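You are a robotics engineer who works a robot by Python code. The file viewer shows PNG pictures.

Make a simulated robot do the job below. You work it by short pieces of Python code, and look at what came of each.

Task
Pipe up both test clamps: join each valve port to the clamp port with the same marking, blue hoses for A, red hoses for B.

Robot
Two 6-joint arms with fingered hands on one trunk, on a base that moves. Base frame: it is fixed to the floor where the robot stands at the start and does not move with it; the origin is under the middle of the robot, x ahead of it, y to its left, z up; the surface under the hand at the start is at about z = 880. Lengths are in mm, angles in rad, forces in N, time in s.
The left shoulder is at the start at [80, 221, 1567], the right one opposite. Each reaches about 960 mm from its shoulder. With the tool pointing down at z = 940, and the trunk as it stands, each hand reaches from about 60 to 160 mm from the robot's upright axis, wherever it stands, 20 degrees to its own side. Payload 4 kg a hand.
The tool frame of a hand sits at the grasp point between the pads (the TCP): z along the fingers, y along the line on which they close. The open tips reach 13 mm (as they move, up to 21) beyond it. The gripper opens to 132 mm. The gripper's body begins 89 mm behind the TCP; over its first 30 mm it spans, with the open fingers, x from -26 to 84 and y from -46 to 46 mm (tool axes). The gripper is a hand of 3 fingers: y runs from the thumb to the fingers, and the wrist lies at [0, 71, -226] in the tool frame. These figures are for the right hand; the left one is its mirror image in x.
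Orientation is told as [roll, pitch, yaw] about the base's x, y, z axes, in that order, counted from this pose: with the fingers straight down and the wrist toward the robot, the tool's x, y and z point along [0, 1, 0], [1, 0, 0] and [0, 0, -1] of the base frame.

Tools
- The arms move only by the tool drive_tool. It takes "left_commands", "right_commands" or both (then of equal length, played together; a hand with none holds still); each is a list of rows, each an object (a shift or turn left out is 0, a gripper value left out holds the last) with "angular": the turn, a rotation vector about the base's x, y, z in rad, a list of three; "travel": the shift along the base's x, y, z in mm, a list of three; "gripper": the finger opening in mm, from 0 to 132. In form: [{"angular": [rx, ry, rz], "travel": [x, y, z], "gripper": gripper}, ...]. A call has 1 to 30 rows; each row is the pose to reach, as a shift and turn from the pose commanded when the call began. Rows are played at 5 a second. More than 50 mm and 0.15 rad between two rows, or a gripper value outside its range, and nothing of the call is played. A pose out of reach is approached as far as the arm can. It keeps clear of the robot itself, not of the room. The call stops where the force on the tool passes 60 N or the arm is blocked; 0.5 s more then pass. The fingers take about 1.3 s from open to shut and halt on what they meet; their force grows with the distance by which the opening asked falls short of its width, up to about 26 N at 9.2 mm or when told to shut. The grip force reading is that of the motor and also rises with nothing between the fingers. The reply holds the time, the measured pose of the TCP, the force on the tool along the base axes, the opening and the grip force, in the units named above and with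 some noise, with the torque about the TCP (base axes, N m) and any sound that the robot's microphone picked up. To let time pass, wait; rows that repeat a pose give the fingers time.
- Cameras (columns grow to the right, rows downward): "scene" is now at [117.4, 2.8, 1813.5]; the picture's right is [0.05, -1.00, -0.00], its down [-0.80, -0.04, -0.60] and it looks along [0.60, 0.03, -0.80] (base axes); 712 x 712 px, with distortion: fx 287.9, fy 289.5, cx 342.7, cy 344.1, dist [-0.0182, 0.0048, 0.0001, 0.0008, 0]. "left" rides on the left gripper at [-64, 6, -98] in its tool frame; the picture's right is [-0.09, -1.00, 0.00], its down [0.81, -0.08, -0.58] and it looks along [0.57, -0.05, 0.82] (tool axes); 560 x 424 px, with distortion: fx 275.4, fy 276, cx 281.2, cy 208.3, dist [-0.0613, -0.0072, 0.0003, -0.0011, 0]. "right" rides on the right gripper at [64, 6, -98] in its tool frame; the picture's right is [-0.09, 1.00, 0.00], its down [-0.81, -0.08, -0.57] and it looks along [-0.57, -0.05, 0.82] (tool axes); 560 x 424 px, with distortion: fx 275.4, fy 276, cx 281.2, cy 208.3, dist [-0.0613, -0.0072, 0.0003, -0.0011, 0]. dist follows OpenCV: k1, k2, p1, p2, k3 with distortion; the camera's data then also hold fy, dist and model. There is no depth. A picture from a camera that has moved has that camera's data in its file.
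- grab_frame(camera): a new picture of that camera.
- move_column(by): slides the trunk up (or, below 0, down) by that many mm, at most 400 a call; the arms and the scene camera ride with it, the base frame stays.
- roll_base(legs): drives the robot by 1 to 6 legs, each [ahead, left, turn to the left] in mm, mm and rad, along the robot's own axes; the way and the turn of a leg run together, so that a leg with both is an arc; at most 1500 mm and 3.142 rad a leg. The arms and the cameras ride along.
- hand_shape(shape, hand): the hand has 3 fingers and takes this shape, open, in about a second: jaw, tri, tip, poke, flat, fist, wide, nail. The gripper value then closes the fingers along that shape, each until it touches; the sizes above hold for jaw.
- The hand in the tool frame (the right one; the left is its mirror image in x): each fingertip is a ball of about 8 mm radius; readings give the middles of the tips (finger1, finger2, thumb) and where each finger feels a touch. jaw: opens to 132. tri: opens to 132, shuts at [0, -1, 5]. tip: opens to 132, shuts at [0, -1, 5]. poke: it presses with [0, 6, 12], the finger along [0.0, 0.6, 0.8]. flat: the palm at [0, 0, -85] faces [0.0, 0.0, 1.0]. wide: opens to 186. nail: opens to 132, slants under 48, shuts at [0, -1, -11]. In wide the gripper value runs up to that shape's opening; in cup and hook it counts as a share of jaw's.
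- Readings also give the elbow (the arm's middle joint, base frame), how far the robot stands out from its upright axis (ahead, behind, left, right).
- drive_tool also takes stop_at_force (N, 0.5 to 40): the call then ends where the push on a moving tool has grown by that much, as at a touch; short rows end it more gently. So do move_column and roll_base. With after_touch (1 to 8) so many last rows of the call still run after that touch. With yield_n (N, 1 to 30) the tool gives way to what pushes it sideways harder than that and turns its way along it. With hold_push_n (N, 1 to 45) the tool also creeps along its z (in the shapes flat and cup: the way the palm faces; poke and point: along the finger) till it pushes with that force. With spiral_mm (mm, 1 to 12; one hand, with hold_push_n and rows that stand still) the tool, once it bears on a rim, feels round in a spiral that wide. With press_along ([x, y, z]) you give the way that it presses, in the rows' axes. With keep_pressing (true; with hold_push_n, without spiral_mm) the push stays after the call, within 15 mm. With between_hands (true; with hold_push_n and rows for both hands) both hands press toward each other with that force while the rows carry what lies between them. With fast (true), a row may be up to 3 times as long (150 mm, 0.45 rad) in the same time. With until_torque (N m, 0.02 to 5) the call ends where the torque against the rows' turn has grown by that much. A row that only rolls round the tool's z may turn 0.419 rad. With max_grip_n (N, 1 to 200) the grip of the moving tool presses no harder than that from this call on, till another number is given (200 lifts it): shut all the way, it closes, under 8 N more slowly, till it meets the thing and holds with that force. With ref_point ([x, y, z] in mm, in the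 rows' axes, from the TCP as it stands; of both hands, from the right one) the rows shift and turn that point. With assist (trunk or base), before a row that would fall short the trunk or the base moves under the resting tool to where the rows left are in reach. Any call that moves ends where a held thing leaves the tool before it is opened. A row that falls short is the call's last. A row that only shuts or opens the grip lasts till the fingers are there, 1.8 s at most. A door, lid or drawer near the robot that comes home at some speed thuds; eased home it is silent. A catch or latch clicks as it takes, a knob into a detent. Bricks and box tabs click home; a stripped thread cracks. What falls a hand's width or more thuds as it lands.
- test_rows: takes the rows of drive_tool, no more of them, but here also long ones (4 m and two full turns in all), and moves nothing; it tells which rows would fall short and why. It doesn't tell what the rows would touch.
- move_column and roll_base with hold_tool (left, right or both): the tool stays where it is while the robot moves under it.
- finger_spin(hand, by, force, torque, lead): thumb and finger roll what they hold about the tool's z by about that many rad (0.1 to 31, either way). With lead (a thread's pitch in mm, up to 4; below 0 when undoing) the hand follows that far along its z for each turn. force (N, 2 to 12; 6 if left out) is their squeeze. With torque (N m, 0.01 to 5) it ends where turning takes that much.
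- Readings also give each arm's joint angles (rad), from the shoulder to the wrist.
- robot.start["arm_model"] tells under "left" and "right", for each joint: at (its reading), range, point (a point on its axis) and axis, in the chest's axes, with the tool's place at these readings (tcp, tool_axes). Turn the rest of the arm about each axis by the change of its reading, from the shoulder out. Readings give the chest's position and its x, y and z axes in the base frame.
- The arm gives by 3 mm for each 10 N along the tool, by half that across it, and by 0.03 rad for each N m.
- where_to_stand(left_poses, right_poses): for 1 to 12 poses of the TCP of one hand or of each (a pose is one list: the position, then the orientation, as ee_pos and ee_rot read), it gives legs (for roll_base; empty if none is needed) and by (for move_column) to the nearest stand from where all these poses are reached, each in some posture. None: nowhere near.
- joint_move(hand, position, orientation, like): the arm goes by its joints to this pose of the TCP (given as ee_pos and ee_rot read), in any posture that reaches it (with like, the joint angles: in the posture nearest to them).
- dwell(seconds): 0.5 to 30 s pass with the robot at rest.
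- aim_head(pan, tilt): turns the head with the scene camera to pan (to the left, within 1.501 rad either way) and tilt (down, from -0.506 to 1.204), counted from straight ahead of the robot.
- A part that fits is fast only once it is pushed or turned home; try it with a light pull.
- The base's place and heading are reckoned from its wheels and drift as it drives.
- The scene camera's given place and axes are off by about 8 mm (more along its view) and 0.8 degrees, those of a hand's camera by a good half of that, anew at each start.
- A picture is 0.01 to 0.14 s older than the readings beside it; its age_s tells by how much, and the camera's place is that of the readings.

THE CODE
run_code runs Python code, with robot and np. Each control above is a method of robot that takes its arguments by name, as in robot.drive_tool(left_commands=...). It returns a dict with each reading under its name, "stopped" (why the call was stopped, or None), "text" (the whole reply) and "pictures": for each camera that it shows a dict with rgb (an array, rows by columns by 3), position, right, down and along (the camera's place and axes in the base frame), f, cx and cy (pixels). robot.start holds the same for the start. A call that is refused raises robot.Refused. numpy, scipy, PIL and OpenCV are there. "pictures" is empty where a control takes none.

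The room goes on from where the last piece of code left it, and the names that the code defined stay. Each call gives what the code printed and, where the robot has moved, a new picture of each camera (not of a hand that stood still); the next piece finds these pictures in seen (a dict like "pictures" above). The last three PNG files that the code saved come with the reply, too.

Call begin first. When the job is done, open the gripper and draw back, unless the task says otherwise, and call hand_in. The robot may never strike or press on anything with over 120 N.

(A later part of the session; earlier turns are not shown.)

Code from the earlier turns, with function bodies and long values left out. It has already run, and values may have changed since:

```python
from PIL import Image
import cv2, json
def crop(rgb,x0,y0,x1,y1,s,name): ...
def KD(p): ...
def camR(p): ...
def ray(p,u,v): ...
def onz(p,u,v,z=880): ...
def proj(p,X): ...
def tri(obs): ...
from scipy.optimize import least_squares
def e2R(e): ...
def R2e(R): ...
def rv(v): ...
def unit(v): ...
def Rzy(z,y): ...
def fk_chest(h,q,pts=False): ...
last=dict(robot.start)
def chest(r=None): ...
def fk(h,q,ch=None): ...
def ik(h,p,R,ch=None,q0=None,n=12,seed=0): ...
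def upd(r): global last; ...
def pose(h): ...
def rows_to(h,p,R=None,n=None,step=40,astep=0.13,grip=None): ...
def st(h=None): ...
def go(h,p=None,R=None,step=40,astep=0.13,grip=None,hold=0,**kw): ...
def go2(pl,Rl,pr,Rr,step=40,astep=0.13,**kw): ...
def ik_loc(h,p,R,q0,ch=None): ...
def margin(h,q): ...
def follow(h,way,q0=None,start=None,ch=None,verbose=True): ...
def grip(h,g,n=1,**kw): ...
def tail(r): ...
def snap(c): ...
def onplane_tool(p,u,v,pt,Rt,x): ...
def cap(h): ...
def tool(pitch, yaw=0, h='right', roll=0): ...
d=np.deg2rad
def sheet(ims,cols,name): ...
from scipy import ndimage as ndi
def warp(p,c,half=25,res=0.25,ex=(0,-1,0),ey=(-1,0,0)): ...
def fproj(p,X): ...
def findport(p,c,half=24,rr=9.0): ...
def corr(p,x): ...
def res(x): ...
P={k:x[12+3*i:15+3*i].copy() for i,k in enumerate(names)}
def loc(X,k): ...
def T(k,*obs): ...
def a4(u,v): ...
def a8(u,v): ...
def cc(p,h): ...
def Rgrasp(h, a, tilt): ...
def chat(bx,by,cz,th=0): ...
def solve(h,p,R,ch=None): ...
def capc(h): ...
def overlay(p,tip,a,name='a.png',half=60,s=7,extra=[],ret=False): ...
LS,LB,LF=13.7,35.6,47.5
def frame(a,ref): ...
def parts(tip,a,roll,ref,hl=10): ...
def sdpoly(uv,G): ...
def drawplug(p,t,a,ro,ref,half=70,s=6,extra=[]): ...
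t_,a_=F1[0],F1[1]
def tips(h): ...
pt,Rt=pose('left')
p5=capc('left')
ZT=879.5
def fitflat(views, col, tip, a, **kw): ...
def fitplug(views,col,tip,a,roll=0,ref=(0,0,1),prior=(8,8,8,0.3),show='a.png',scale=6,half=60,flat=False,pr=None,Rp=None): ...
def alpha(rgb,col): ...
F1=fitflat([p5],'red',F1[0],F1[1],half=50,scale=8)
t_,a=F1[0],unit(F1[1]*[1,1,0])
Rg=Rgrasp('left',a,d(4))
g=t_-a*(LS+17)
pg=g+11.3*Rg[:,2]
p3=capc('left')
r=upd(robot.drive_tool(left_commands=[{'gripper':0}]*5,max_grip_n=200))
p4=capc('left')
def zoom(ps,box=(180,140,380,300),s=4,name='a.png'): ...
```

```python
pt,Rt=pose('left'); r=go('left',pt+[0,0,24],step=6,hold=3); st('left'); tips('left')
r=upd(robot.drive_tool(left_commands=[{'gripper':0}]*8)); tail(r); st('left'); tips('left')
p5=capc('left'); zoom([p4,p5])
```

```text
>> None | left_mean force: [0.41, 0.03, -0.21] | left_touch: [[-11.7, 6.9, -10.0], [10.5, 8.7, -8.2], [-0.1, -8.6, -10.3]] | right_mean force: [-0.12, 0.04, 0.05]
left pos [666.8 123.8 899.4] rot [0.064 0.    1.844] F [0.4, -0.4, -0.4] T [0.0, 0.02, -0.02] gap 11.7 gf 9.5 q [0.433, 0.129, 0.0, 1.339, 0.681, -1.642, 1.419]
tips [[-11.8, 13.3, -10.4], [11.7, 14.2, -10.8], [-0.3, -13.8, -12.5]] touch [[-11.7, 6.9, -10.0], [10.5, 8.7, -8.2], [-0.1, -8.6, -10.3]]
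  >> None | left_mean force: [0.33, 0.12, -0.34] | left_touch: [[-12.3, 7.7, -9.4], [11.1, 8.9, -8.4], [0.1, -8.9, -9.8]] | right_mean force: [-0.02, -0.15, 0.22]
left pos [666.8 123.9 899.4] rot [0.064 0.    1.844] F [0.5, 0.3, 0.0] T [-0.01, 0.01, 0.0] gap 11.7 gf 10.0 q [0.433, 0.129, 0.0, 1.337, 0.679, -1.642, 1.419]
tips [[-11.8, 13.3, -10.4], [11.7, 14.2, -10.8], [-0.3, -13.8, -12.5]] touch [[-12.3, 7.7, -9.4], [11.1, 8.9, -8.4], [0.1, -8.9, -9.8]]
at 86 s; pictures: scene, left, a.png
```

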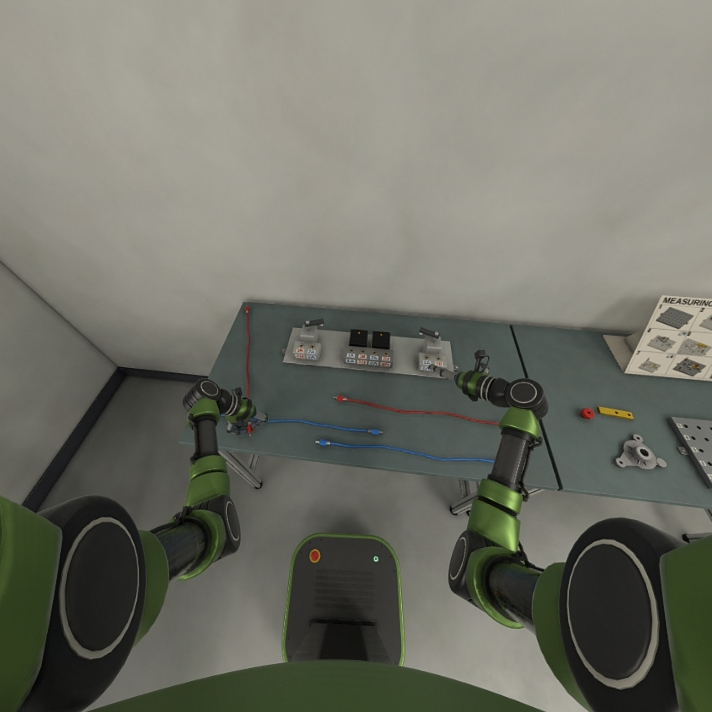

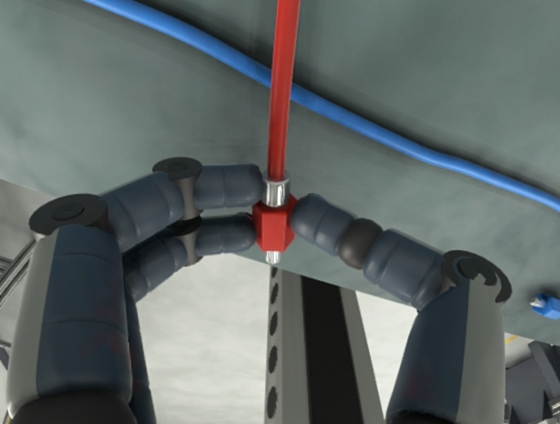

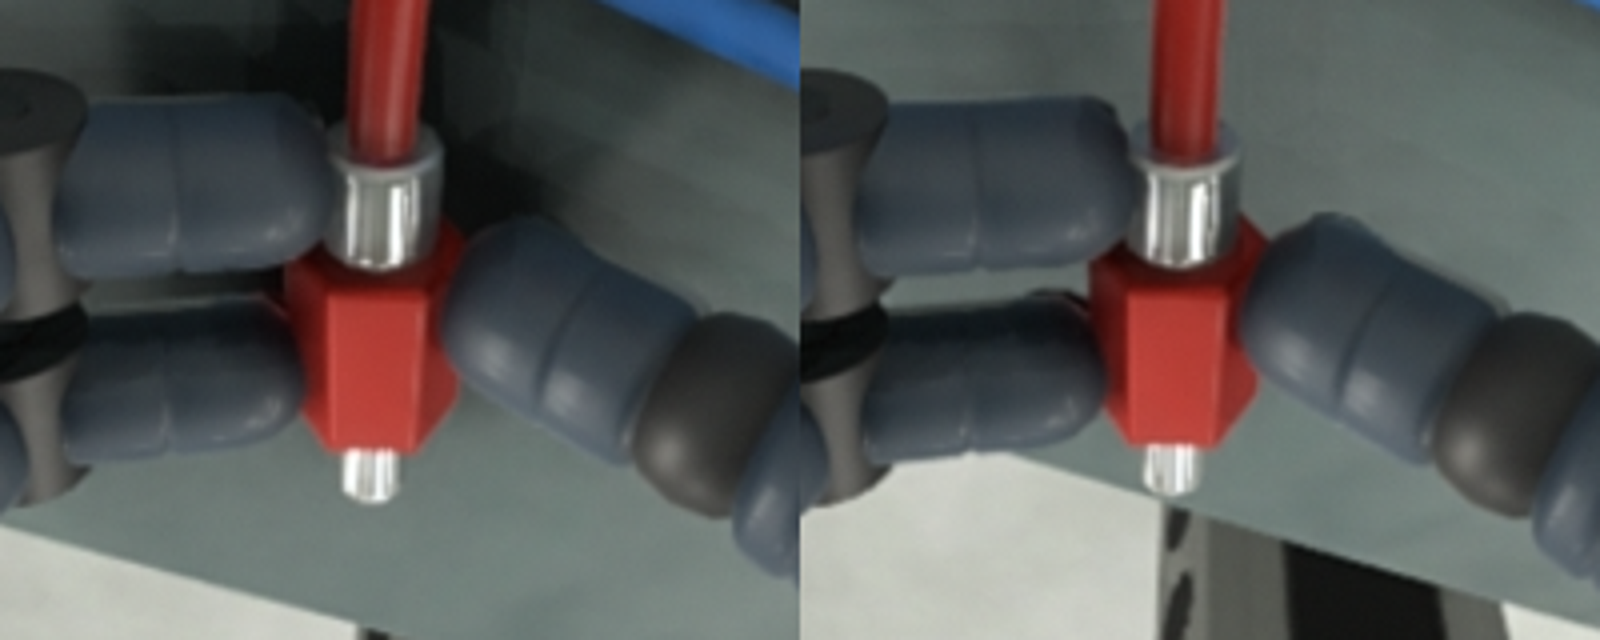

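```python
def Rh(h,angdeg,tilt): return Rgrasp(h,[np.cos(d(angdeg)),np.sin(d(angdeg)),0],d(tilt))
way=[([655,110,950],Rh('left',-160,4)),([660,-50,960],Rh('left',-140,-5)),([680,-200,965],Rh('left',-130,-15))]
o=follow('left',way)
assert min(x[1] for x in o)>0.05
go('right',[800,-640,1100],tool(d(40),0))
for w in way: r=go('left',*w,step=20,astep=0.08)
st('left'); tips('left')
```

```text
left [655. 110. 950.] q [ 0.414  0.062  0.     1.557  0.698 -1.707  1.594] margin 0.30 err 0.0 maxstep 0.12
left [660. -50. 960.] q [-0.085 -0.152  0.     1.813  0.472 -1.13   2.23 ] margin 0.43 err 0.0 maxstep 0.20
left [ 680. -200.  965.] q [-0.611 -0.005  0.     1.656 -0.173 -0.933  3.005] margin -0.00 err 0.0 maxstep 0.20
Traceback (most recent call last):
  File "code31", line 5, in <module>
    assert min(x[1] for x in o)>0.05
           ^^^^^^^^^^^^^^^^^^^^^^^^^
AssertionError
at 86 s; pictures: none, as the robot has not moved
```

```python
way=[([655,110,950],Rh('left',-160,4)),([660,-50,960],Rh('left',-148,-10)),([680,-200,970],Rh('left',-160,-30)),([700,-330,985],Rh('left',-180,-55))]
o=follow('left',way)
assert min(x[1] for x in o)>0.05
go('right',[800,-660,1100],tool(d(40),0))
for w in way[:3]: r=go('left',*w,step=20,astep=0.08)
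st('left'); tips('left')
```

```text
left [655. 110. 950.] q [ 0.414  0.062  0.     1.557  0.698 -1.707  1.594] margin 0.30 err 0.0 maxstep 0.12
left [660. -50. 960.] q [-0.094 -0.179  0.     1.83   0.499 -1.126  2.06 ] margin 0.43 err 0.0 maxstep 0.16
left [ 680. -200.  970.] q [-0.61  -0.128  0.     1.733  0.086 -0.765  2.295] margin 0.71 err 0.0 maxstep 0.14
left [ 700. -330.  985.] q [-0.863 -0.02   0.     1.472 -0.161 -0.343  2.172] margin 0.73 err 0.0 maxstep 0.11
  >> None | left_touch: [[-11.9, 7.2, -9.1], [10.6, 8.8, -7.7], [0.5, -8.1, -9.9]]
  >> None | left_touch: [[-12.5, 7.3, -9.8], [11.4, 9.3, -7.6], [-0.4, -8.6, -10.1]]
  >> None | left_touch: [[-12.5, 7.1, -10.4], [10.8, 9.8, -8.0], [-0.6, -8.4, -10.6]]
  >> None | left_touch: [[-11.5, 6.1, -9.9], [11.1, 9.3, -8.0], [0.4, -7.3, -8.7]]
left pos [ 680.7 -201.   967.8] rot [-0.521  0.005  1.921] F [-0.7, -0.1, -0.7] T [-0.03, 0.0, 0.02] gap 11.6 gf 9.6 q [-0.609, -0.14, 0.0, 1.749, 0.091, -0.763, 2.295]
tips [[-11.8, 12.7, -10.4], [11.7, 14.2, -10.8], [-0.3, -13.8, -12.5]] touch [[-11.5, 6.1, -9.9], [11.1, 9.3, -8.0], [0.4, -7.3, -8.7]]
at 93 s; pictures: scene, right, left
```

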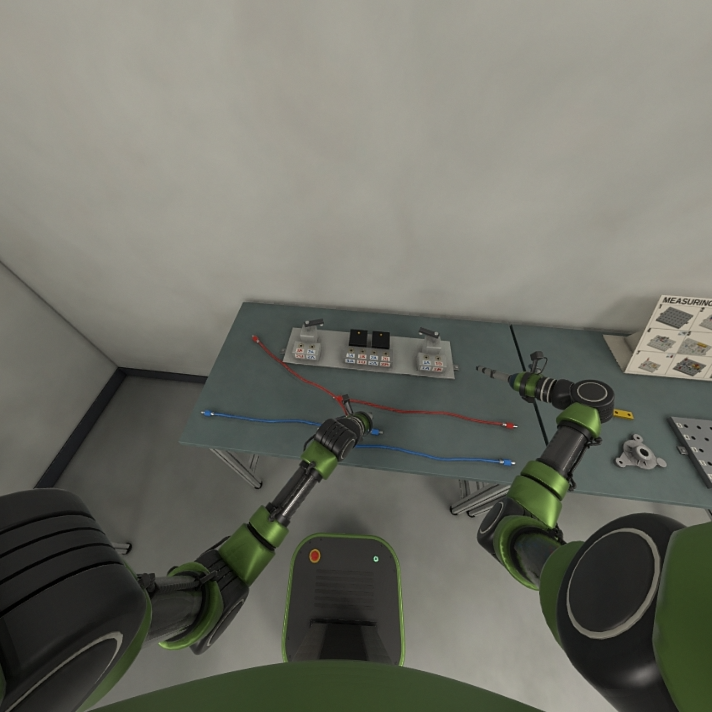

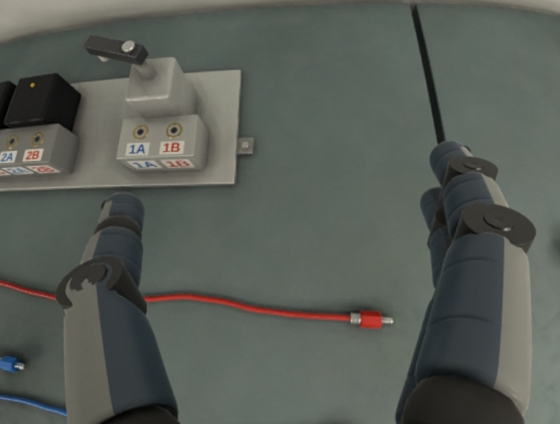

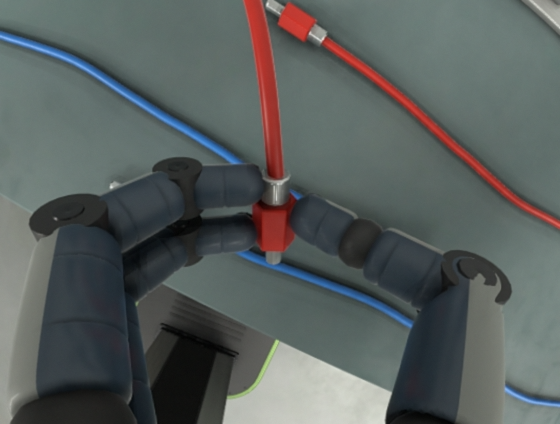

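```python
way=[([690,-330,985],Rh('left',-175,-50))]
o=follow('left',way); r=go('left',*way[0],step=20,astep=0.08)
wr=[([830,-660,1040],tool(d(15),d(20)))]
o=follow('right',wr); go('right',*wr[0])
ch=chat(197,-206,1400)
for h in ('left','right'): print(h,ik_loc(h,*pose(h),last[h+'_joint angles'],ch))
```

```text
left [ 690. -330.  985.] q [-0.895 -0.009  0.     1.507 -0.286 -0.464  2.396] margin 0.61 err 0.0 maxstep 0.14
  >> None | left_touch: [[-11.9, 6.5, -9.8], [10.5, 9.4, -8.3], [-0.2, -7.5, -9.3]]
right [ 830. -660. 1040.] q [ 0.796  0.544  0.     0.626  1.27  -1.747 -0.285] margin 0.26 err 0.0 maxstep 0.37
  >> None | left_touch: [[-11.8, 6.9, -9.5], [10.9, 9.0, -7.9], [0.3, -7.7, -9.2]]
left (array([-0.893,  0.019,  0.   ,  1.975, -0.153, -0.951,  2.23 ]), np.float64(1.5864772947900234e-05))
right (array([ 0.793,  0.419,  0.   ,  1.334,  1.419, -1.888,  0.305]), np.float64(0.017571119658387268))
at 97 s; pictures: scene, right, left
```

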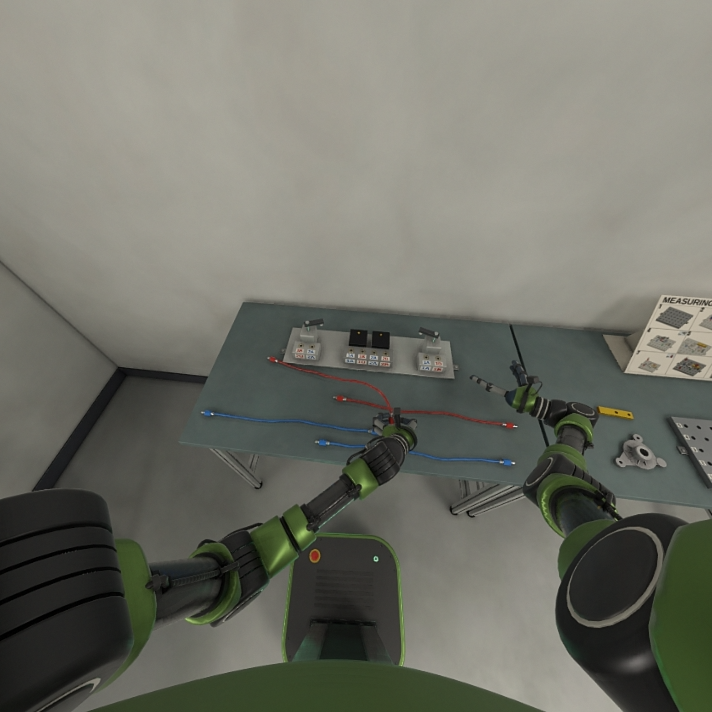

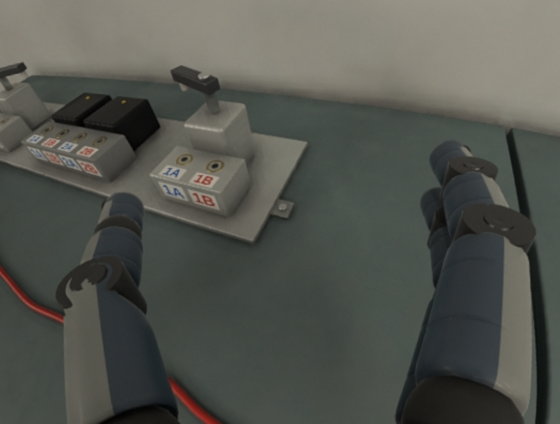

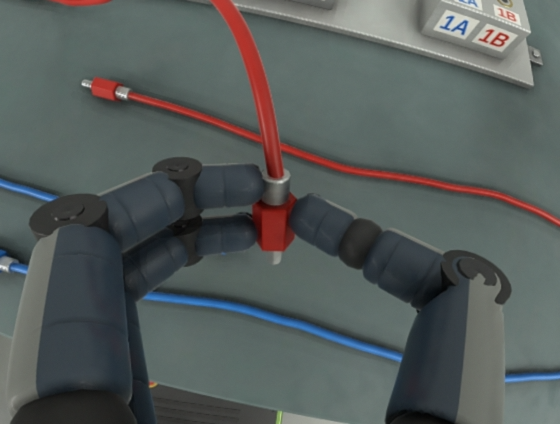

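```python
r=upd(robot.move_column(by=-165,hold_tool='both')); tail(r); st(); print(chest())
way=[([670,-420,985],Rh('left',-180,-55))]
o=follow('left',way); r=go('left',*way[0],step=20,astep=0.08)
```

```text
>> None | left_touch: [-, [9.4, 9.3, -3.8], [3.1, -5.3, -5.5]]
left pos [ 690.  -330.9  987.7] rot [-0.872 -0.002  1.654] F [-0.3, -0.2, 0.4] T [-0.03, 0.02, 0.0] gap 2.6 gf 26.3 q [-0.899, 0.012, 0.0, 1.983, -0.159, -0.948, 2.229]
right pos [ 830.6 -662.1 1040.2] rot [ 1.316  0.005 -1.219] F [-0.3, -0.5, 0.4] T [0.04, -0.01, 0.01] gap 132.4 gf 0.1 q [0.803, 0.405, 0.0, 1.354, 1.426, -1.89, 0.305]
(array([ 202.6, -208.2, 1400.9]), array([[ 1.   , -0.005,  0.002],
       [ 0.005,  1.   , -0.002],
       [-0.002,  0.002,  1.   ]]))
left [ 670. -420.  985.] q [-1.054  0.126  0.     1.791 -0.304 -0.837  2.315] margin 0.68 err 0.0 maxstep 0.10
  >> None | left_touch: [-, [7.7, 8.1, -3.2], [2.9, -4.9, -5.5]]
at 102 s; pictures: scene, left
```

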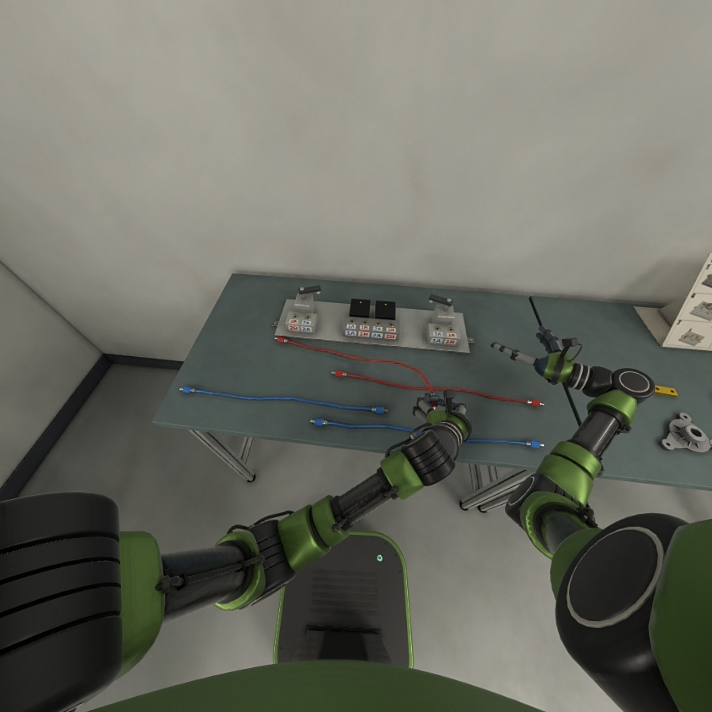

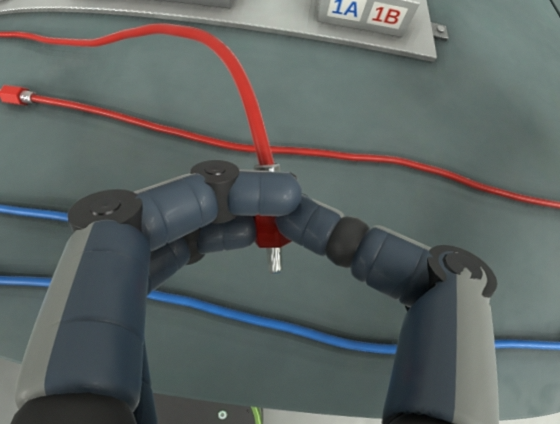

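```python
way=[([690,-400,940],Rh('left',-178,-25)),([690,-400,900],Rh('left',-178,0))]
o=follow('left',way)
assert min(x[1] for x in o)>0.05
for w in way: r=go('left',*w,step=20,astep=0.1)
st('left'); tips('left')
p6=snap('left')
r=go('left',[690,-400,875],step=1.5,stop_at_force=2); st('left'); tips('left')
```

```text
left [ 690. -400.  940.] q [-0.837  0.274  0.     1.682  0.187 -1.174  2.276] margin 0.72 err 0.0 maxstep 0.15
left [ 690. -400.  900.] q [-0.701  0.443  0.     1.373  0.516 -1.339  2.306] margin 0.67 err 0.0 maxstep 0.13
  >> None | left_touch: [-, [8.0, 9.5, -3.2], [2.3, -5.9, -7.2]]
  >> None | left_touch: [-, [7.7, 9.0, -2.9], [2.2, -5.0, -6.8]]
left pos [ 690.3 -400.4  900. ] rot [-0.001 -0.004  1.606] F [0.3, -0.5, 0.9] T [0.0, 0.02, -0.01] gap 0.7 gf 25.9 q [-0.709, 0.436, 0.0, 1.389, 0.506, -1.342, 2.316]
tips [[-11.8, -0.3, -15.4], [11.5, 14.1, -8.7], [-0.3, -9.1, -12.8]] touch [None, [7.7, 9.0, -2.9], [2.2, -5.0, -6.8]]
  >> stopped in row 12 (left hand): the force on the tool changed by as much as was asked; the commanded pose now lies on the row's line, as far along as the tool got | left_touch: [[-6.0, -3.0, -10.1], [7.3, 8.7, -2.9], [1.5, -4.6, -8.0]] | stopped in row 12 (left hand): the force on the tool changed by as much as was asked; the commanded pose now lies on the row's line, as far along as the tool got
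left pos [ 689.2 -401.2  886. ] rot [ 0.001 -0.004  1.606] F [0.4, 0.3, 0.8] T [0.01, -0.04, 0.01] gap 0.7 gf 26.0 q [-0.709, 0.429, 0.0, 1.36, 0.51, -1.311, 2.299]
tips [[-11.6, -1.2, -14.4], [12.0, 14.6, -9.8], [0.2, -8.6, -11.9]] touch [[-6.0, -3.0, -10.1], [7.3, 8.7, -2.9], [1.5, -4.6, -8.0]]
at 108 s; pictures: scene, left
```

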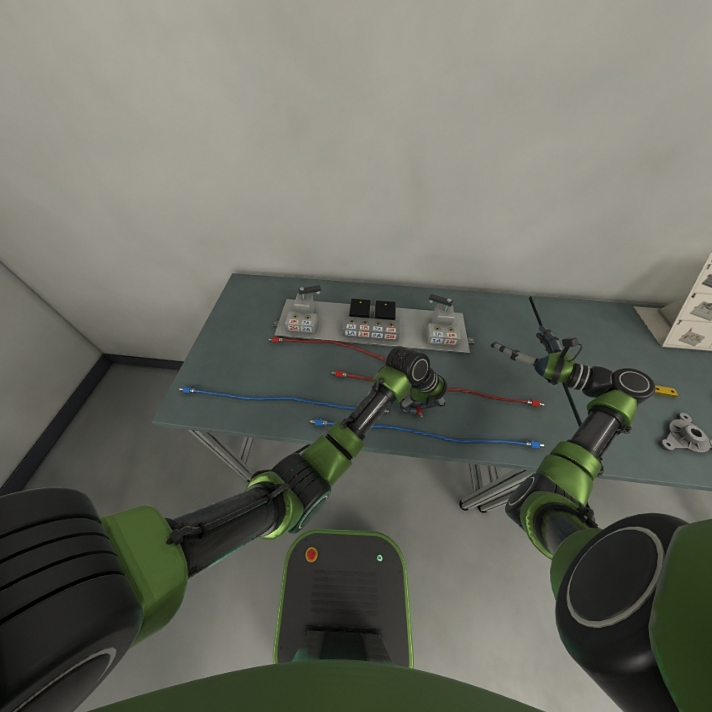

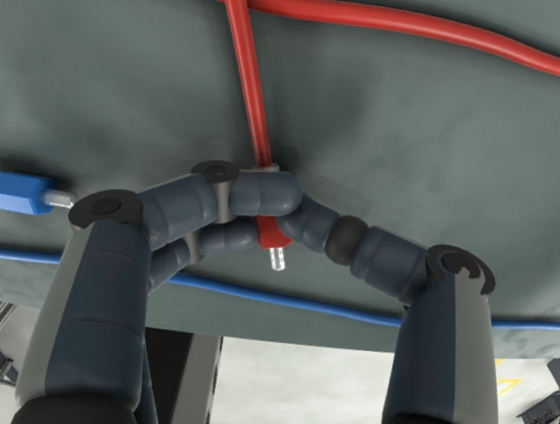

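```python
r=upd(robot.drive_tool(left_commands=[{'gripper':g_} for g_ in (8,14,20,28,34)])); tail(r)
pt,Rt=pose('left'); go('left',pt+[0,0,45],step=15)
upd(robot.hand_shape(shape='jaw',hand='left')); grip('left',40)
p1=capc('left'); st('left')
```

```text
>> None | left_mean force: [-0.03, -0.13, 0.51] | right_mean force: [0.02, -0.07, 0.06]
  >> None | left_mean force: [-0.04, -0.06, 0.18] | right_mean force: [0.03, -0.11, 0.0]
left pos [ 690.5 -400.5  930.2] rot [ 0.001 -0.004  1.606] F [1.0, 0.5, -0.2] T [0.01, 0.01, -0.02] gap 40.1 gf 0.1 q [-0.707, 0.452, 0.0, 1.457, 0.499, -1.415, 2.356]
at 116 s; pictures: scene, left
```

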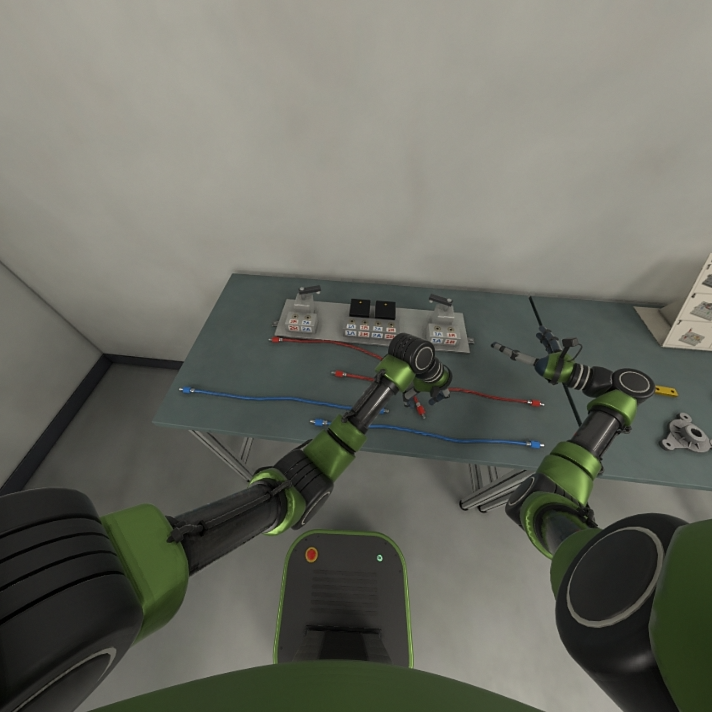

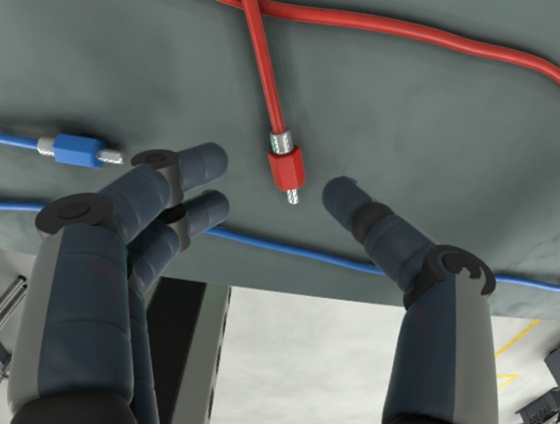

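```python
ZT=879.0
t0_=onz(p1,293,203,887); r0_=onz(p1,279,135,887)
F1=fitflat([p1],'red',t0_,t0_-r0_,half=50,scale=8); print(F1)
t_,a=F1[0],unit(F1[1]*[1,1,0]); Rg=Rgrasp('left',a,0)
# lower the thumb side a little
sgn=np.sign((rv(a*0.03)@-Rg[:,1])[2]); Rg=rv(-sgn*a*0.03)@Rg; print('thumb dir',-Rg[:,1])
g=t_-a*(LS+16.5); pg=g-4.5*Rg[:,2]; print(g,pg)
o=follow('left',[([pg[0],pg[1],902],Rg)]); assert o[0][1]>0.03
go('left',[pg[0],pg[1],901],Rg,grip=30,step=12); st('left')
r=go('left',[pg[0],pg[1],887],Rg,step=1.2,stop_at_force=3); st('left'); tips('left')
```

```text
(array([ 658.615, -414.61 ,  886.957]), array([-0.946, -0.325, -0.   ]), np.float64(0.14555966139619314), 0.13022348175149243)
thumb dir [ 0.325 -0.945 -0.03 ]
[ 687.172 -404.785  886.957] [ 687.216 -404.912  891.455]
left [ 687.216 -404.912  902.   ] q [-0.748  0.428  0.     1.408  0.318 -1.245  2.635] margin 0.37 err 0.0 maxstep 0.15
left pos [ 686.6 -405.1  901.4] rot [-0.003 -0.026  1.901] F [0.4, -0.1, -0.1] T [0.0, 0.03, 0.0] gap 29.9 gf 0.1 q [-0.756, 0.414, 0.0, 1.433, 0.312, -1.246, 2.641]
  >> stopped in row 10 (left hand): the force on the tool changed by as much as was asked; the commanded pose now lies on the row's line, as far along as the tool got | left_touch: [-, -, [1.6, -26.4, 14.8]] | stopped in row 10 (left hand): the force on the tool changed by as much as was asked; the commanded pose now lies on the row's line, as far along as the tool got
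left pos [ 686.5 -404.9  895.3] rot [-0.003 -0.024  1.9  ] F [-0.2, 0.2, 0.7] T [-0.03, -0.05, -0.03] gap 30.7 gf 0.0 q [-0.754, 0.412, 0.0, 1.417, 0.316, -1.23, 2.635]
tips [[-12.3, 22.8, 5.6], [12.0, 23.2, 5.5], [-0.4, -24.3, 3.7]] touch [None, None, [1.6, -26.4, 14.8]]
at 120 s; pictures: scene, left, a.png
```

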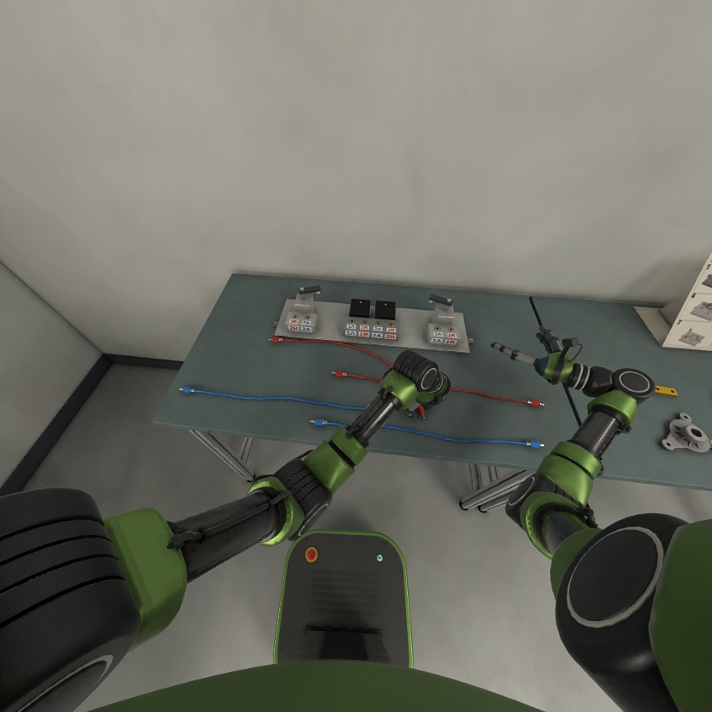

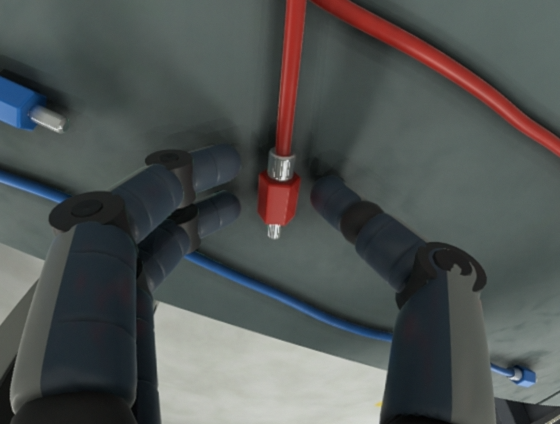

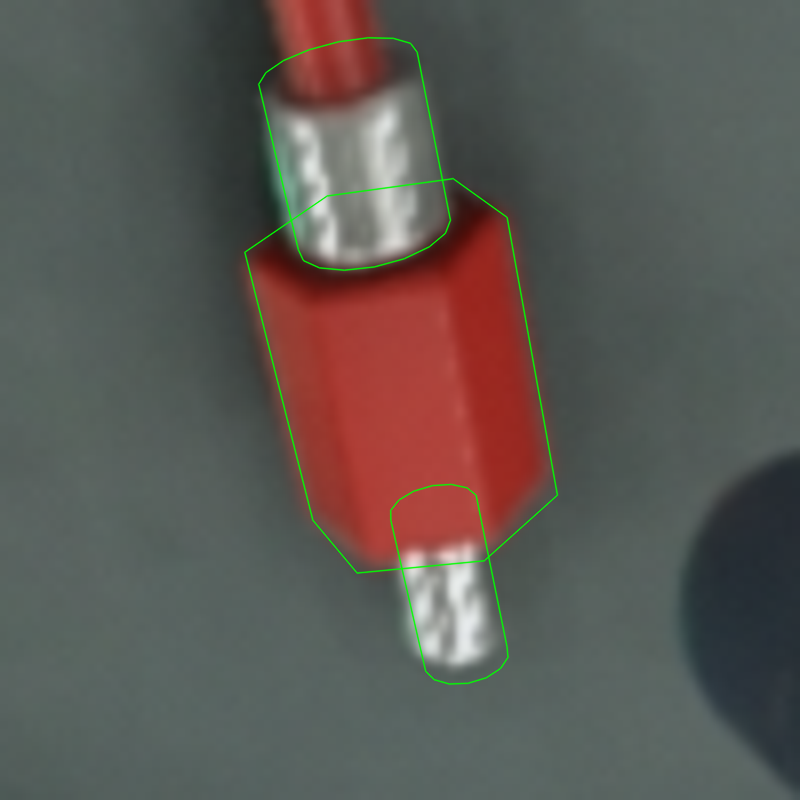

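```python
r=upd(robot.drive_tool(left_commands=[{'gripper':22}]*4,hold_push_n=6)); tail(r); st('left'); tips('left')
r=upd(robot.drive_tool(left_commands=[{'gripper':0}]*4,max_grip_n=12,hold_push_n=6)); tail(r); st('left'); tips('left')
p3=snap('left')
pt,Rt=pose('left'); r=go('left',pt+[0,0,10],step=4); st('left'); tips('left'); p4=snap('left')
r=upd(robot.dwell(seconds=15)); st('left'); tips('left'); p5=snap('left')
zoom([p3,p4,p5],box=(210,130,350,270))
```

```text
>> None | left_mean force: [-0.75, 1.47, 5.3] | left_touch: [-, -, [1.6, -22.4, 15.4]] | right_mean force: [-0.12, -0.04, 0.1]
left pos [ 687.5 -404.5  894.2] rot [-0.001 -0.022  1.901] F [-1.3, 2.9, 6.3] T [-0.11, -0.02, -0.01] gap 22.1 gf 0.0 q [-0.752, 0.41, 0.0, 1.417, 0.319, -1.225, 2.632]
tips [[-12.3, 19.3, 5.4], [11.9, 19.5, 5.4], [-0.3, -19.8, 4.4]] touch [None, None, [1.6, -22.4, 15.4]]
  >> None | left_mean force: [0.49, -1.62, 4.41] | left_touch: [[-10.8, 6.3, 6.9], [11.2, 9.1, 7.3], [-0.3, -8.8, 5.9]] | right_mean force: [0.01, 0.46, -0.15]
left pos [ 686.3 -404.4  895.3] rot [-0.002 -0.022  1.899] F [0.9, -1.3, 3.7] T [-0.01, 0.0, 0.04] gap 10.9 gf 12.0 q [-0.752, 0.41, 0.0, 1.415, 0.319, -1.225, 2.632]
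tips [[-11.9, 11.8, 5.2], [11.6, 14.3, 6.3], [0.1, -14.7, 4.5]] touch [[-10.8, 6.3, 6.9], [11.2, 9.1, 7.3], [-0.3, -8.8, 5.9]]
  >> None | left_touch: [[-10.1, 6.1, 6.7], [10.6, 8.2, 8.8], [0.3, -8.8, 6.0]]
left pos [ 687.2 -404.2  900.8] rot [-0.004 -0.028  1.902] F [1.2, -0.2, -0.4] T [-0.02, -0.02, -0.01] gap 10.9 gf 12.4 q [-0.752, 0.414, 0.0, 1.433, 0.316, -1.248, 2.639]
tips [[-11.9, 11.8, 5.2], [11.6, 14.3, 6.3], [0.1, -14.7, 4.5]] touch [[-10.1, 6.1, 6.7], [10.6, 8.2, 8.8], [0.3, -8.8, 6.0]]
left pos [ 687.3 -404.2  900.9] rot [-0.004 -0.028  1.902] F [-0.1, 0.2, -1.1] T [-0.01, 0.03, 0.01] gap 10.9 gf 11.8 q [-0.752, 0.414, 0.0, 1.433, 0.316, -1.248, 2.639]
tips [[-11.8, 10.3, 4.6], [12.7, 13.5, 4.9], [0.1, -14.7, 4.5]] touch [[-11.2, 5.8, 6.1], [11.2, 8.4, 7.4], [0.2, -9.2, 6.9]]
at 139 s; pictures: scene, left, a.png
```

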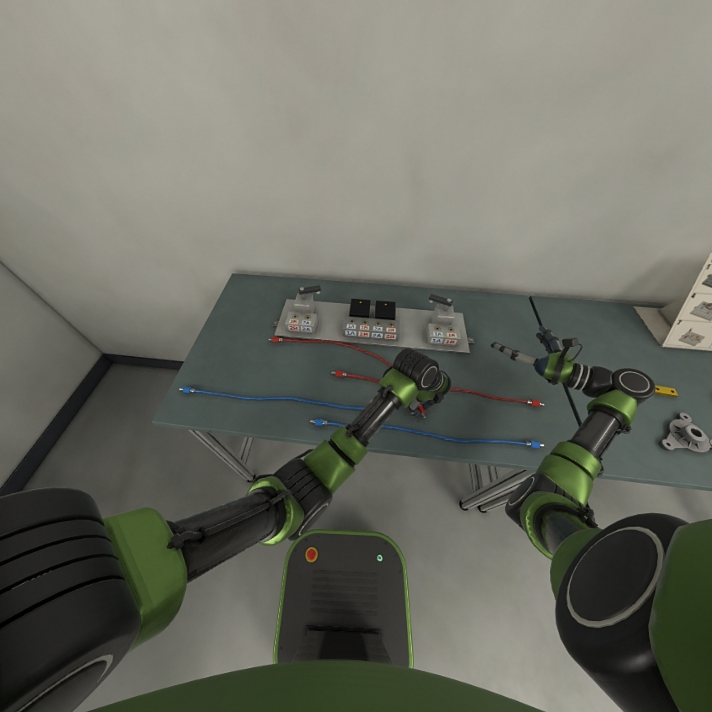

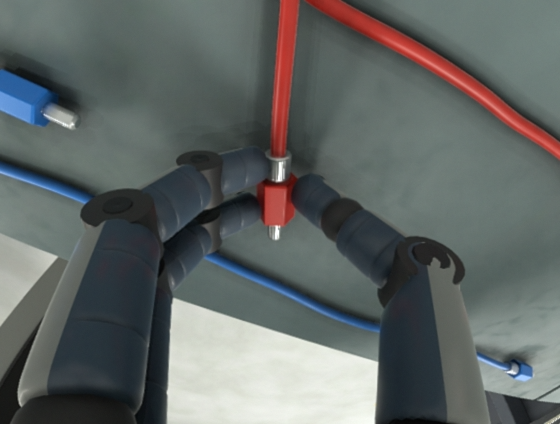

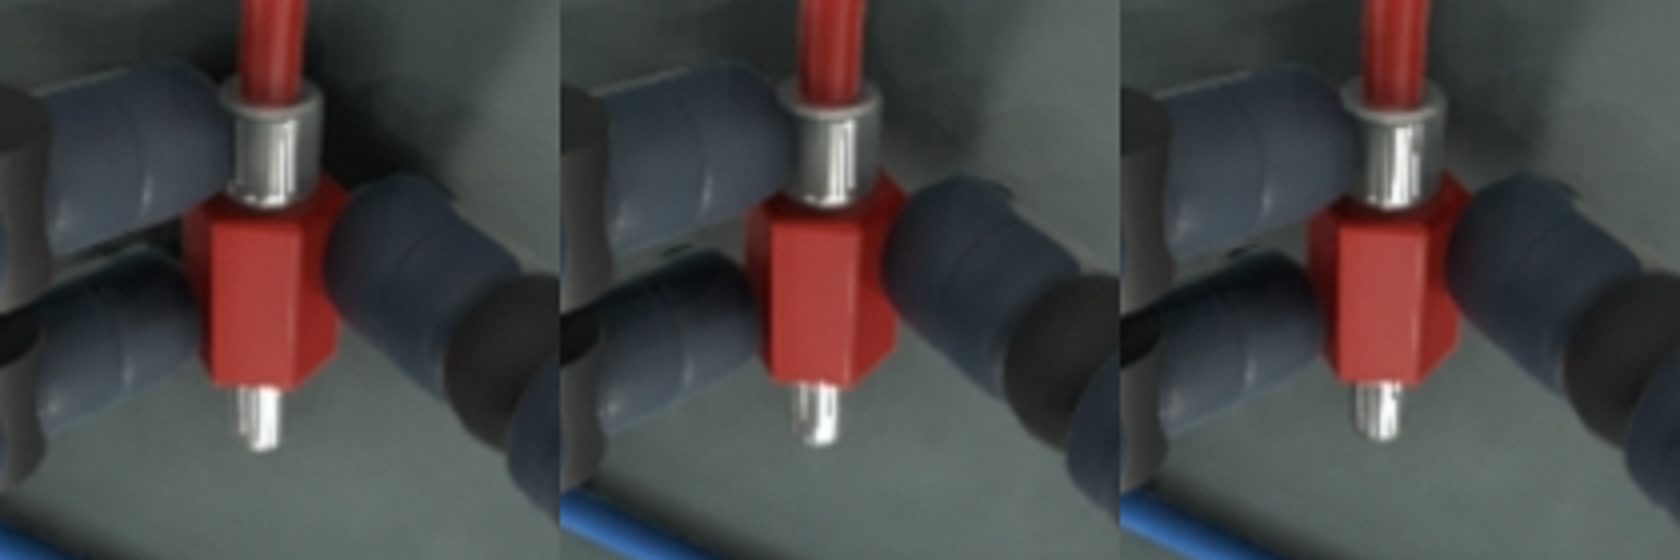

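```python
way=[([690,-400,950],Rh('left',-168,-15)),([740,-350,1000],Rh('left',-190,-50)),([850,-320,1010],Rh('left',-205,-89))]
o=follow('left',way); assert min(x[1] for x in o)>0.05
for w in way: r=go('left',*w,step=25,astep=0.1)
st('left'); tips('left')
wr=[([850,-540,1000],tool(d(8),d(35))),([880,-480,985],tool(d(5),d(45)))]
o=follow('right',wr)
```

```text
left [ 690. -400.  950.] q [-0.813  0.358  0.     1.63   0.18  -1.271  2.504] margin 0.43 err 0.0 maxstep 0.10
left [ 740. -350. 1000.] q [-0.719  0.111  0.     1.9    0.304 -0.996  1.751] margin 0.62 err 0.0 maxstep 0.18
left [ 850. -320. 1010.] q [-0.419  0.148  0.     1.467  1.501 -0.723  0.094] margin 0.70 err 0.0 maxstep 0.40
  >> None | left_touch: [[-11.6, 6.9, 5.4], [12.0, 8.1, 8.6], [-0.1, -9.0, 6.7]]
  >> None | left_touch: [[-10.6, 6.5, 6.1], [10.5, 8.5, 7.8], [-0.2, -8.4, 7.0]]
  >> None | left_touch: [[-12.0, 6.0, 6.0], [10.1, 7.9, 8.3], [0.7, -9.3, 7.1]]
left pos [ 849.9 -318.7 1010.6] rot [-1.547 -0.005  1.131] F [-0.6, 0.4, -0.7] T [0.01, -0.03, -0.03] gap 11.1 gf 12.0 q [-0.419, 0.136, 0.0, 1.489, 1.482, -0.726, 0.112]
tips [[-11.5, 11.4, 3.7], [11.4, 12.2, 5.2], [0.4, -14.0, 3.8]] touch [[-12.0, 6.0, 6.0], [10.1, 7.9, 8.3], [0.7, -9.3, 7.1]]
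right [ 850. -540. 1000.] q [ 0.616  0.399  0.     1.164  1.453 -1.921  0.043] margin 0.09 err 0.0 maxstep 0.09
right [ 880. -480.  985.] q [ 0.495  0.546  0.     0.848  1.424 -1.955 -0.162] margin 0.05 err 0.0 maxstep 0.18
at 145 s; pictures: scene, left
```

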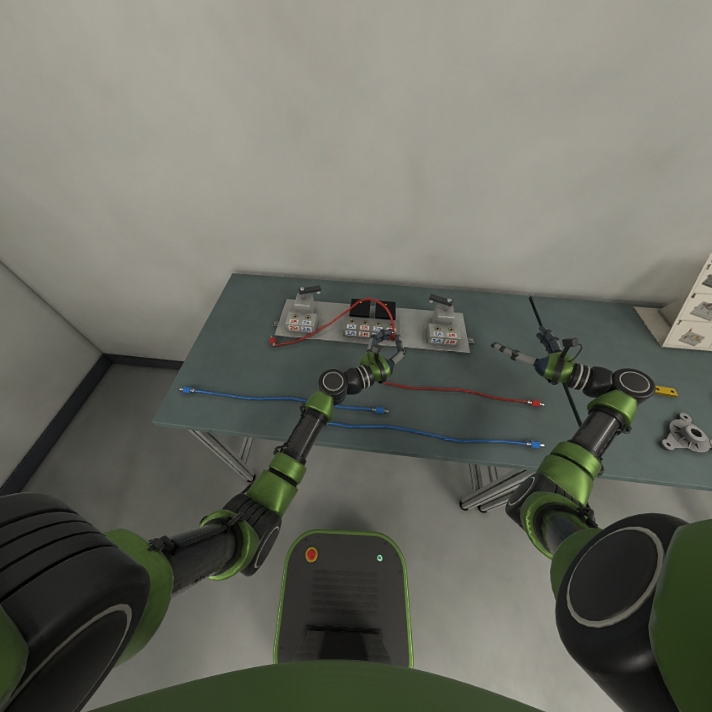

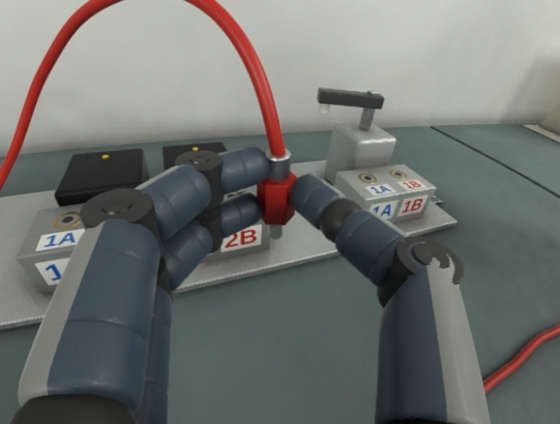

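```python
Ri=Rh('left',-205,-90); tipT=np.array([30.2,0,9.])
pl_=P['v2B']-Ri@tipT+[0,0,22]
o=follow('left',[(pl_,Ri)]); o=follow('right',[([870,-490,990],tool(d(5),d(40)))])
r=go('left',pl_,Ri,step=20); go('right',[870,-490,990],tool(d(5),d(40)))
pL=capc('left'); pR=cc(snap('right'),'right'); st()
```

```text
left [ 961.143 -329.565  979.921] q [-0.354  0.515  0.     0.822  1.798 -0.813 -0.323] margin 0.79 err 0.0 maxstep 0.27
right [ 870. -490.  990.] q [ 0.52   0.446  0.     1.027  1.465 -1.903 -0.071] margin 0.10 err 0.0 maxstep 0.11
  >> None | left_touch: [[-11.6, 5.2, 5.7], [11.0, 7.9, 7.5], [0.1, -9.5, 7.2]]
  >> None | left_touch: [[-11.8, 5.3, 5.6], [11.0, 8.5, 8.7], [-0.1, -9.0, 7.3]]
left pos [ 960.4 -330.3  979.6] rot [-1.568 -0.001  1.138] F [-0.2, 0.1, -0.9] T [-0.01, -0.07, 0.01] gap 10.5 gf 12.0 q [-0.358, 0.499, 0.0, 0.857, 1.785, -0.801, -0.304]
right pos [ 869.3 -488.8  989.1] rot [ 1.486  0.002 -0.876] F [0.4, 0.2, 0.4] T [0.0, 0.01, 0.02] gap 132.4 gf 0.1 q [0.52, 0.428, 0.0, 1.059, 1.475, -1.904, -0.059]
at 149 s; pictures: scene, right, left
```

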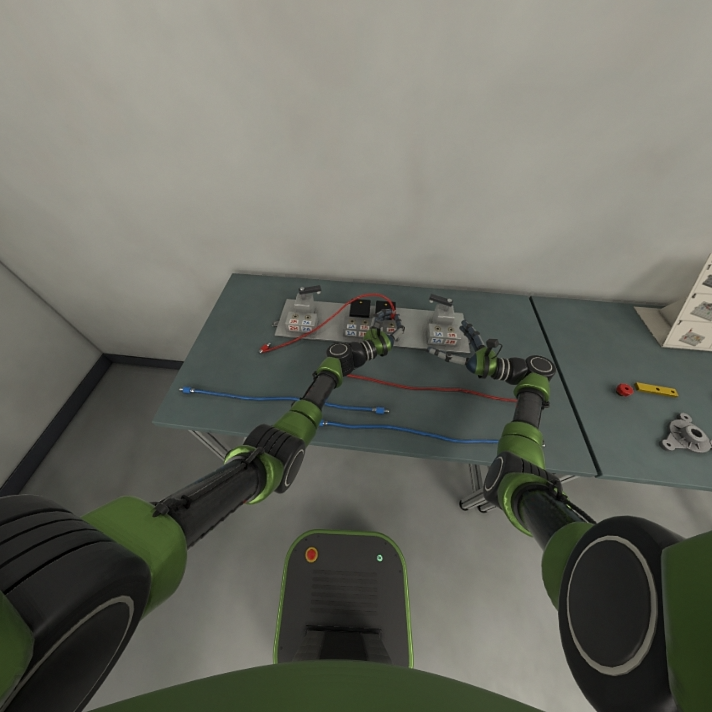

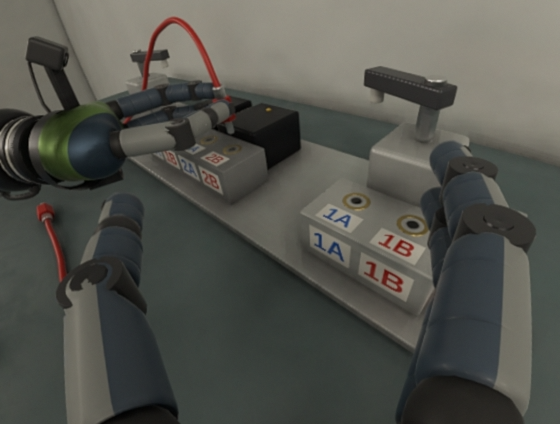

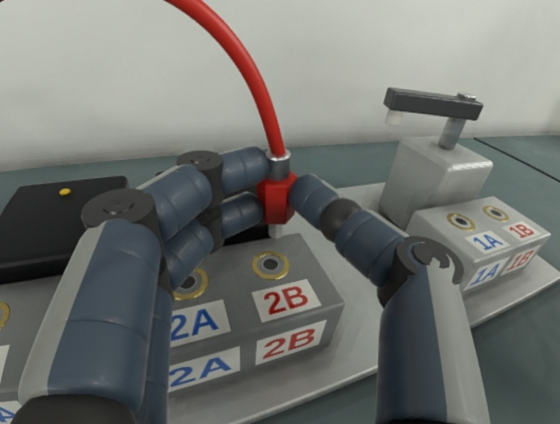

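```python
def view2(ps,t,a,k,ro=0,halfs=(55,30),size=780,name='a.png',draw=True):
    ims=[]
    for p,half in zip(ps,halfs):
        s=size//(2*half); c=fproj(p,t-a*10)[0]; x0,y0=int(c[0]-half),int(c[1]-half)
        im=np.array(Image.fromarray(np.asarray(p['rgb']).astype(np.uint8)).crop((x0,y0,x0+2*half,y0+2*half)).resize((2*half*s,2*half*s),Image.BICUBIC))
        gain=min(2.0,130/np.median(im)); im=np.clip(im*gain,0,255).astype(np.uint8)
        px=lambda X:((fproj(p,X)-[x0,y0]+0.5)*s*16).astype(np.int32)
        if draw:
            for q,_ in parts(t,a,ro,pose(p['h'])[1][:,2] if 'h' in p else np.array([1.,0,0]))[:3]: cv2.polylines(im,[cv2.convexHull(px(q))],True,(0,255,0),1,cv2.LINE_AA,4)
            th=np.linspace(0,2*np.pi,40)
            if k is not None:
                for rr in (4,9): cv2.polylines(im,[px(np.array(P[k] if isinstance(k,str) else k)+rr*np.c_[np.cos(th),np.sin(th),0*th])],True,(255,255,0),1,cv2.LINE_AA,4)
        pad=np.zeros((size,size,3),np.uint8); pad[:im.shape[0],:im.shape[1]]=im; ims.append(pad); p['crop']=(x0,y0,s,size*(len(ims)-1))
    Image.fromarray(np.hstack(ims)).save(name)
def pick(p,u,v): x0,y0,s,off=p['crop']; return (p,x0+(u-off)/s-.5,y0+v/s-.5)
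pt,Rt=pose('left'); pL['h']='left'; pR['h']='left'
view2([pL,pR],pt+Rt@tipT,Rt[:,0],'v2B',halfs=(65,32))
view2([pL,pR],pt+Rt@tipT,Rt[:,0],'v2B',halfs=(65,32),draw=False,name='b.png')
for p in (pL,pR): print(findport(p,P['v2B'],20)[1:3],P['v2B'])
```

```text
(0.9481422901153564, array([ 969.8  , -333.619,  927.721])) [ 969.3   -333.369  927.721]
(0.6970545053482056, array([ 969.3  , -331.869,  927.721])) [ 969.3   -333.369  927.721]
at 149 s; pictures: a.png, b.png
```

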